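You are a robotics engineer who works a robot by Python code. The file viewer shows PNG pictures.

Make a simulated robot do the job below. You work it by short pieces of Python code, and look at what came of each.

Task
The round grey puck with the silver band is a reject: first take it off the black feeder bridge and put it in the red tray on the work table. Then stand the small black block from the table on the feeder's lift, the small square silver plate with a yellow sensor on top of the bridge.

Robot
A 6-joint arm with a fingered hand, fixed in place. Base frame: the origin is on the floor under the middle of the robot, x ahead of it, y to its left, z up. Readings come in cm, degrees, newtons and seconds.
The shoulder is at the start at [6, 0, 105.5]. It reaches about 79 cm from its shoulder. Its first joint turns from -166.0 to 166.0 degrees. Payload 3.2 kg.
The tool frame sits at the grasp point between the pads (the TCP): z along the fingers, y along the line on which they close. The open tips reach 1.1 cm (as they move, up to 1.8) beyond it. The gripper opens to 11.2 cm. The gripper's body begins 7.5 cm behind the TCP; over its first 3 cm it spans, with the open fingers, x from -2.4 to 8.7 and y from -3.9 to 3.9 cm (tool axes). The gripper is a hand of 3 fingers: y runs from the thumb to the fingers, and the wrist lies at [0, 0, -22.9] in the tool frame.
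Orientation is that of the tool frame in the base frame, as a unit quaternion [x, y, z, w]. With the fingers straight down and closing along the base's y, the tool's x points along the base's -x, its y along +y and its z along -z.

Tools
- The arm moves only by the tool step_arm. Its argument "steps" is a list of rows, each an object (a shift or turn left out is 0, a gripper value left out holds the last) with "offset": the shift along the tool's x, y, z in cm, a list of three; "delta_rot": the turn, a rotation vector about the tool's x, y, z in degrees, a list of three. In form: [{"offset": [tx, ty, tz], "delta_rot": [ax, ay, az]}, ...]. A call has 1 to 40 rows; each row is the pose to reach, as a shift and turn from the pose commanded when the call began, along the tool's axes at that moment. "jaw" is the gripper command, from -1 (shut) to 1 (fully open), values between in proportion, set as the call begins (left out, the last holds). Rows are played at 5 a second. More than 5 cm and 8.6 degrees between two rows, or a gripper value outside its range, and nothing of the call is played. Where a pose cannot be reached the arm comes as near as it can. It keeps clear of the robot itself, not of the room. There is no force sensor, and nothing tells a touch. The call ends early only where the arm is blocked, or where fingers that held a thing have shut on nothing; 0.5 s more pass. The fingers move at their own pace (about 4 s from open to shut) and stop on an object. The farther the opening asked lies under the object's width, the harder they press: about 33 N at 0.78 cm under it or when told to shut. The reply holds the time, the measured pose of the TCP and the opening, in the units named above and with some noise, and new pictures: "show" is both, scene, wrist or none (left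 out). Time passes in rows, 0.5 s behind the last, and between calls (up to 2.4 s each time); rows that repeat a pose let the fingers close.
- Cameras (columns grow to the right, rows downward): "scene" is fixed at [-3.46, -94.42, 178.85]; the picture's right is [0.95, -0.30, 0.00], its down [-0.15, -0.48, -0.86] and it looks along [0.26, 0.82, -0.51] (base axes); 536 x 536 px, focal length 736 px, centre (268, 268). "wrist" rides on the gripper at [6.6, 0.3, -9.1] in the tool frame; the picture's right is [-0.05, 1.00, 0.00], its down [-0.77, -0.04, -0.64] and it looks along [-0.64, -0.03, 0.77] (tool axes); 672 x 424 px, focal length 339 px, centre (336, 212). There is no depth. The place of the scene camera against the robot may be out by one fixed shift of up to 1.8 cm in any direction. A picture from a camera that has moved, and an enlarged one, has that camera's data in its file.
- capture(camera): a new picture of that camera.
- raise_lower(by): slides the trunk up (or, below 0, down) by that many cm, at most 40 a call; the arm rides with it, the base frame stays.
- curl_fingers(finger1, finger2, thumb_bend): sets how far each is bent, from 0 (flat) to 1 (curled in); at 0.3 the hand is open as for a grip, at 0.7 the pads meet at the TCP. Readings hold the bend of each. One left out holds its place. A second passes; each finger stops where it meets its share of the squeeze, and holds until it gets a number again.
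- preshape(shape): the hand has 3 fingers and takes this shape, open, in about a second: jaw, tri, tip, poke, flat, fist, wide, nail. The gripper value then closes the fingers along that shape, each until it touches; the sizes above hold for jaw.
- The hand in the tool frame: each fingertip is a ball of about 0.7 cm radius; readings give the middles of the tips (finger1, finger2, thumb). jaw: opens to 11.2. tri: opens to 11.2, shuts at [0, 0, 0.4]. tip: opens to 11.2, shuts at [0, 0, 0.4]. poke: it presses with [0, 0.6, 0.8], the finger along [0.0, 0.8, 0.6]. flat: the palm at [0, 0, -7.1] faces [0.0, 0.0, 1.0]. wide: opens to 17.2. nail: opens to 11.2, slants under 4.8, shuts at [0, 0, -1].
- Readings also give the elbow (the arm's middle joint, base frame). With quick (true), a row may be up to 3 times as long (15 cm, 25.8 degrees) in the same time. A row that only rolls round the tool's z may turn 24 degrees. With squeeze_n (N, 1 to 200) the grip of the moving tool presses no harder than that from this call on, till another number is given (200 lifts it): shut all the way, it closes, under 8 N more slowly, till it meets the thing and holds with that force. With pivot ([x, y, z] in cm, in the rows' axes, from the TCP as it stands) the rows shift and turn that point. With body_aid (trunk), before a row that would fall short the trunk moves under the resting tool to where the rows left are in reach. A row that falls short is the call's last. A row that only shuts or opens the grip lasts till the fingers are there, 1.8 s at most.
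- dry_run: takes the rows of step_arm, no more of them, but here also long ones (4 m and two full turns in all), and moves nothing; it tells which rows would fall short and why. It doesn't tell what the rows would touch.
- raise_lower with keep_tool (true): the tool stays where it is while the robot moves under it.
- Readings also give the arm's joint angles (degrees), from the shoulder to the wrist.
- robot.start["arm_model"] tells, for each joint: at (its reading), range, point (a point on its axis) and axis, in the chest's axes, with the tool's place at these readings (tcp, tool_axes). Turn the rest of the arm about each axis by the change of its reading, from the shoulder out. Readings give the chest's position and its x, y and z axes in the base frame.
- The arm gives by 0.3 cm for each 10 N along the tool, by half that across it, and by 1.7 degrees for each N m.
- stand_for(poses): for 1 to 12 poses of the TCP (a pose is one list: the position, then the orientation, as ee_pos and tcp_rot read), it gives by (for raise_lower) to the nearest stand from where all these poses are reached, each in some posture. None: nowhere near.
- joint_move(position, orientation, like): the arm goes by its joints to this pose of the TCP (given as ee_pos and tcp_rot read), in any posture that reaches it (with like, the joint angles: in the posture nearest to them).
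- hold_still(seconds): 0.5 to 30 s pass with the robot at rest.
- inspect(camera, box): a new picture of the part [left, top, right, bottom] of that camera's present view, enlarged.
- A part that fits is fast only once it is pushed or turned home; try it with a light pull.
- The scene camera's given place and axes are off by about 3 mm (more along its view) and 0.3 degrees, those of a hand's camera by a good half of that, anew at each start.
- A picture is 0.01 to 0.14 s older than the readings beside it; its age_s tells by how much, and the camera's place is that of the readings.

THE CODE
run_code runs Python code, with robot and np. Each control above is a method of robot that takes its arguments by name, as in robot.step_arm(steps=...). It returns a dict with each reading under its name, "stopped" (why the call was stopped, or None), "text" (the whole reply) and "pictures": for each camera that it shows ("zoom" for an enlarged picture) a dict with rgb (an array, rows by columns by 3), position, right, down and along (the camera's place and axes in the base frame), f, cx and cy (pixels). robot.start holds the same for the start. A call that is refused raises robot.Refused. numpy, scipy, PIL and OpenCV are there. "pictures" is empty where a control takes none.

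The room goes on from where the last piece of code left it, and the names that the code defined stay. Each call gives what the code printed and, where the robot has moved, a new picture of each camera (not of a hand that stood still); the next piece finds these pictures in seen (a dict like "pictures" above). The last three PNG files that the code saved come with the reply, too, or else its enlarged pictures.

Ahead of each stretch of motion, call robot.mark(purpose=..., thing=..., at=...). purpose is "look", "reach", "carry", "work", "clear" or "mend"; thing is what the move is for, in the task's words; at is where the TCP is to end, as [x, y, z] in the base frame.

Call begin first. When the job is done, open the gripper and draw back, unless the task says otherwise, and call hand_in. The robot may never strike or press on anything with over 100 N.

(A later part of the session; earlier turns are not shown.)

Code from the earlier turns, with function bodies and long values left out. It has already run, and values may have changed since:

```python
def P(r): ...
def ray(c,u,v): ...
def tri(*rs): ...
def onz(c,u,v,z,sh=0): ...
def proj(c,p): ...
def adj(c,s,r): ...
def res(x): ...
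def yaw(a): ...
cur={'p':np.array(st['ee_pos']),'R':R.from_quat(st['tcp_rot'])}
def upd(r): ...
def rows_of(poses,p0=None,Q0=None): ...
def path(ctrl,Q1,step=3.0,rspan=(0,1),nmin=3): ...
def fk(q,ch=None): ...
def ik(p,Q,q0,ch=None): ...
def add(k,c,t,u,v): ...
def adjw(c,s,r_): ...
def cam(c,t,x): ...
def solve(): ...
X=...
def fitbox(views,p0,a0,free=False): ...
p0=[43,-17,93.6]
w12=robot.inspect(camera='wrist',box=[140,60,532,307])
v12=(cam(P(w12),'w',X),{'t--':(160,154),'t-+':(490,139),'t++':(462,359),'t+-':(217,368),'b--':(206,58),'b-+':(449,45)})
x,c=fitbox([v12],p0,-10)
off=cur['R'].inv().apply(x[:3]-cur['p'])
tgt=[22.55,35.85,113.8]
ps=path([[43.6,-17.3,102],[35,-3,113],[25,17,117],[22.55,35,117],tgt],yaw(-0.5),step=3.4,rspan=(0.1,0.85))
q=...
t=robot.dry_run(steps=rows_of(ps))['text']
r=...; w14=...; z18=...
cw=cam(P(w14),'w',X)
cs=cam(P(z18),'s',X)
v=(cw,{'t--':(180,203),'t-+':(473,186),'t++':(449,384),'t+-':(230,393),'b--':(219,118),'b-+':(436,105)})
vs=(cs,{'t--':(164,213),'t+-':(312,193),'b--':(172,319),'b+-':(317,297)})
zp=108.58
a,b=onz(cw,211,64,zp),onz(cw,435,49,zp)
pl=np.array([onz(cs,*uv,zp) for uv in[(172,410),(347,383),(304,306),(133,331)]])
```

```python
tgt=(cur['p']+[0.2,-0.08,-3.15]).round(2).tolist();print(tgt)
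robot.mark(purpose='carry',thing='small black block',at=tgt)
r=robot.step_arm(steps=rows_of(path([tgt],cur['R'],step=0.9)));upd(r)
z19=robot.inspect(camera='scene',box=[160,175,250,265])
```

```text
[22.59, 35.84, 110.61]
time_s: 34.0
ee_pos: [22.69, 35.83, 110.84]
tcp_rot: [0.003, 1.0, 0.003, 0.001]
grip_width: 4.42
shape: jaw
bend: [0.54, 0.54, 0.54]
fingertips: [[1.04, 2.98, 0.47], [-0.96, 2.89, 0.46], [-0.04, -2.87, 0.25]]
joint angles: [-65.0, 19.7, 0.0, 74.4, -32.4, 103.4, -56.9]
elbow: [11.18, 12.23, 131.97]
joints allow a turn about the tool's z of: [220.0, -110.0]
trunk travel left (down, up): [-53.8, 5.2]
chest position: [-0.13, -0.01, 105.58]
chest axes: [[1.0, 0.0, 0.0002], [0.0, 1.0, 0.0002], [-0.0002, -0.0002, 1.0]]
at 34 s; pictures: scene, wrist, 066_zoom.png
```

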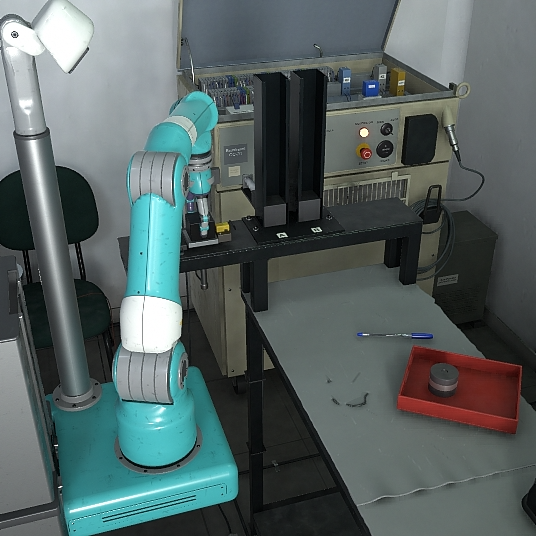

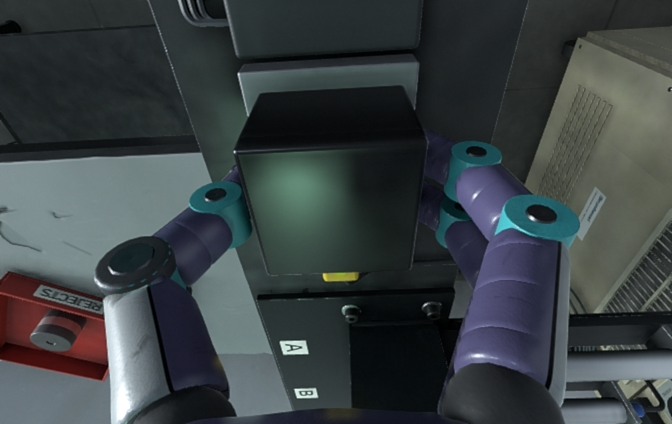

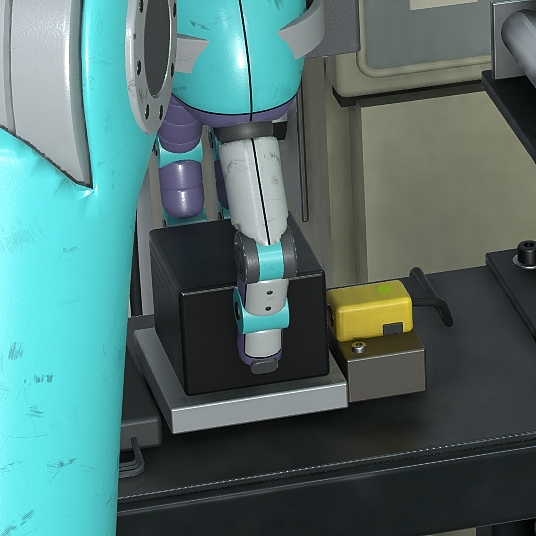

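```python
tgt=[22.8,28,122]
robot.mark(purpose='clear',thing='small black block',at=tgt)
r=robot.step_arm(steps=[{'offset':[0,0,0]}],jaw=0.42);upd(r)
if r['grip_width']>6.8:
    ps=path([[22.6,35.85,116],[22.6,35.5,120.5],tgt],cur['R'],step=2.4)
    t=robot.dry_run(steps=rows_of(ps))['text'];print(t,np.array([p for p,_ in ps]).round(1))
    if 'every row is in reach' in t:
        r=robot.step_arm(steps=rows_of(ps),jaw=1);upd(r)
z20=robot.inspect(camera='scene',box=[160,175,250,265])
z21=robot.inspect(camera='scene',box=[346,290,536,480])
```

```text
time_s: 35.6
ee_pos: [22.65, 35.7, 110.61]
tcp_rot: [0.004, 1.0, 0.0, 0.001]
grip_width: 7.61
shape: jaw
bend: [0.42, 0.42, 0.44]
fingertips: [[0.96, 4.55, 0.33], [-0.97, 4.56, 0.32], [-0.05, -4.68, 0.41]]
joint angles: [-65.1, 19.8, 0.0, 74.8, -32.3, 103.1, -56.7]
elbow: [11.6, 11.94, 132.28]
joints allow a turn about the tool's z of: [220.0, -110.0]
trunk travel left (down, up): [-53.8, 5.2]
chest position: [-0.13, 0.03, 105.56]
chest axes: [[1.0, 0.0, 0.0001], [0.0, 1.0, -0.0001], [-0.0001, 0.0001, 1.0]]
every row is in reach
fingertips at the last pose, as now bent (base frame): [[21.8, 32.8, 121.6], [23.8, 32.7, 121.6], [22.7, 23.4, 121.7]] [[ 22.6  35.7 111.3]
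 [ 22.6  35.7 112.7]
 [ 22.6  35.8 114.5]
 [ 22.6  35.8 116.6]
 [ 22.6  35.5 118.9]
 [ 22.6  33.7 120.3]
 [ 22.7  31.7 121.1]
 [ 22.7  30.  121.6]
 [ 22.8  28.7 121.9]
 [ 22.8  28.  122. ]]
time_s: 38.1
ee_pos: [22.59, 28.13, 121.97]
tcp_rot: [0.004, 1.0, 0.001, 0.001]
grip_width: 11.19
shape: jaw
bend: [0.3, 0.3, 0.25]
fingertips: [[1.0, 6.19, 0.57], [-0.98, 6.27, 0.45], [0.0, -6.46, 0.44]]
joint angles: [-59.4, 10.4, 0.0, 62.7, -51.1, 136.0, -81.2]
elbow: [10.64, 7.46, 133.92]
joints allow a turn about the tool's z of: [250.0, -90.0]
trunk travel left (down, up): [-53.8, 5.2]
chest position: [-0.13, 0.03, 105.56]
chest axes: [[1.0, 0.0, 0.0001], [0.0, 1.0, -0.0002], [-0.0001, 0.0002, 1.0]]
at 38 s; pictures: scene, wrist, 071_zoom.png, 072_zoom.png
```

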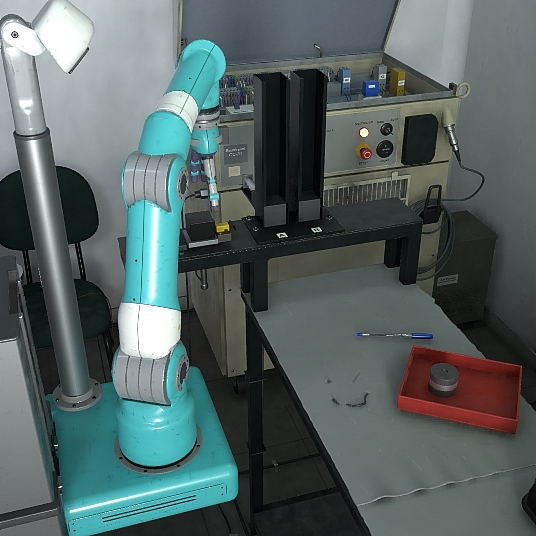

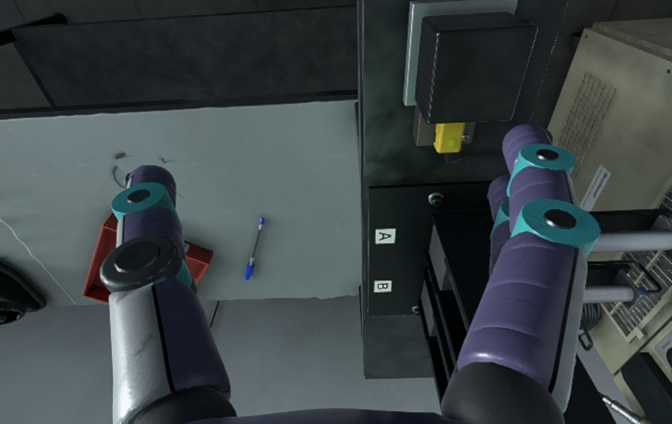

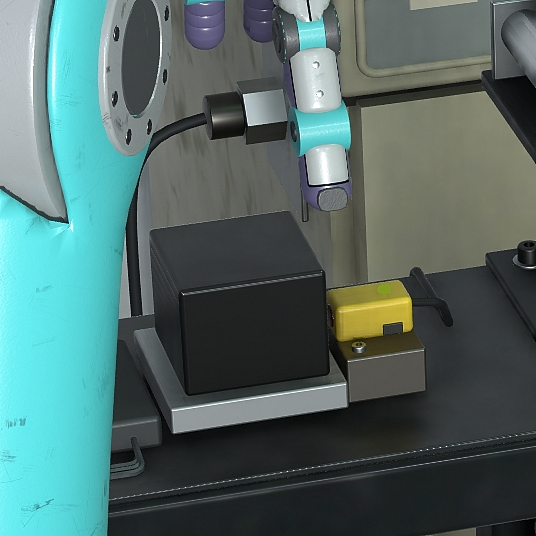

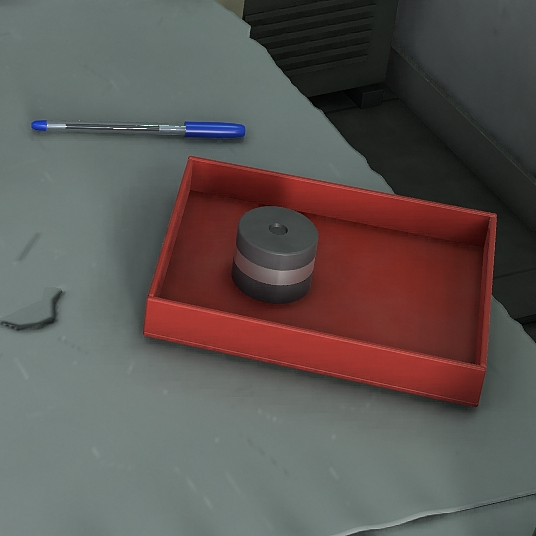

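Request:
hand_in()

```text
Handed in.
```

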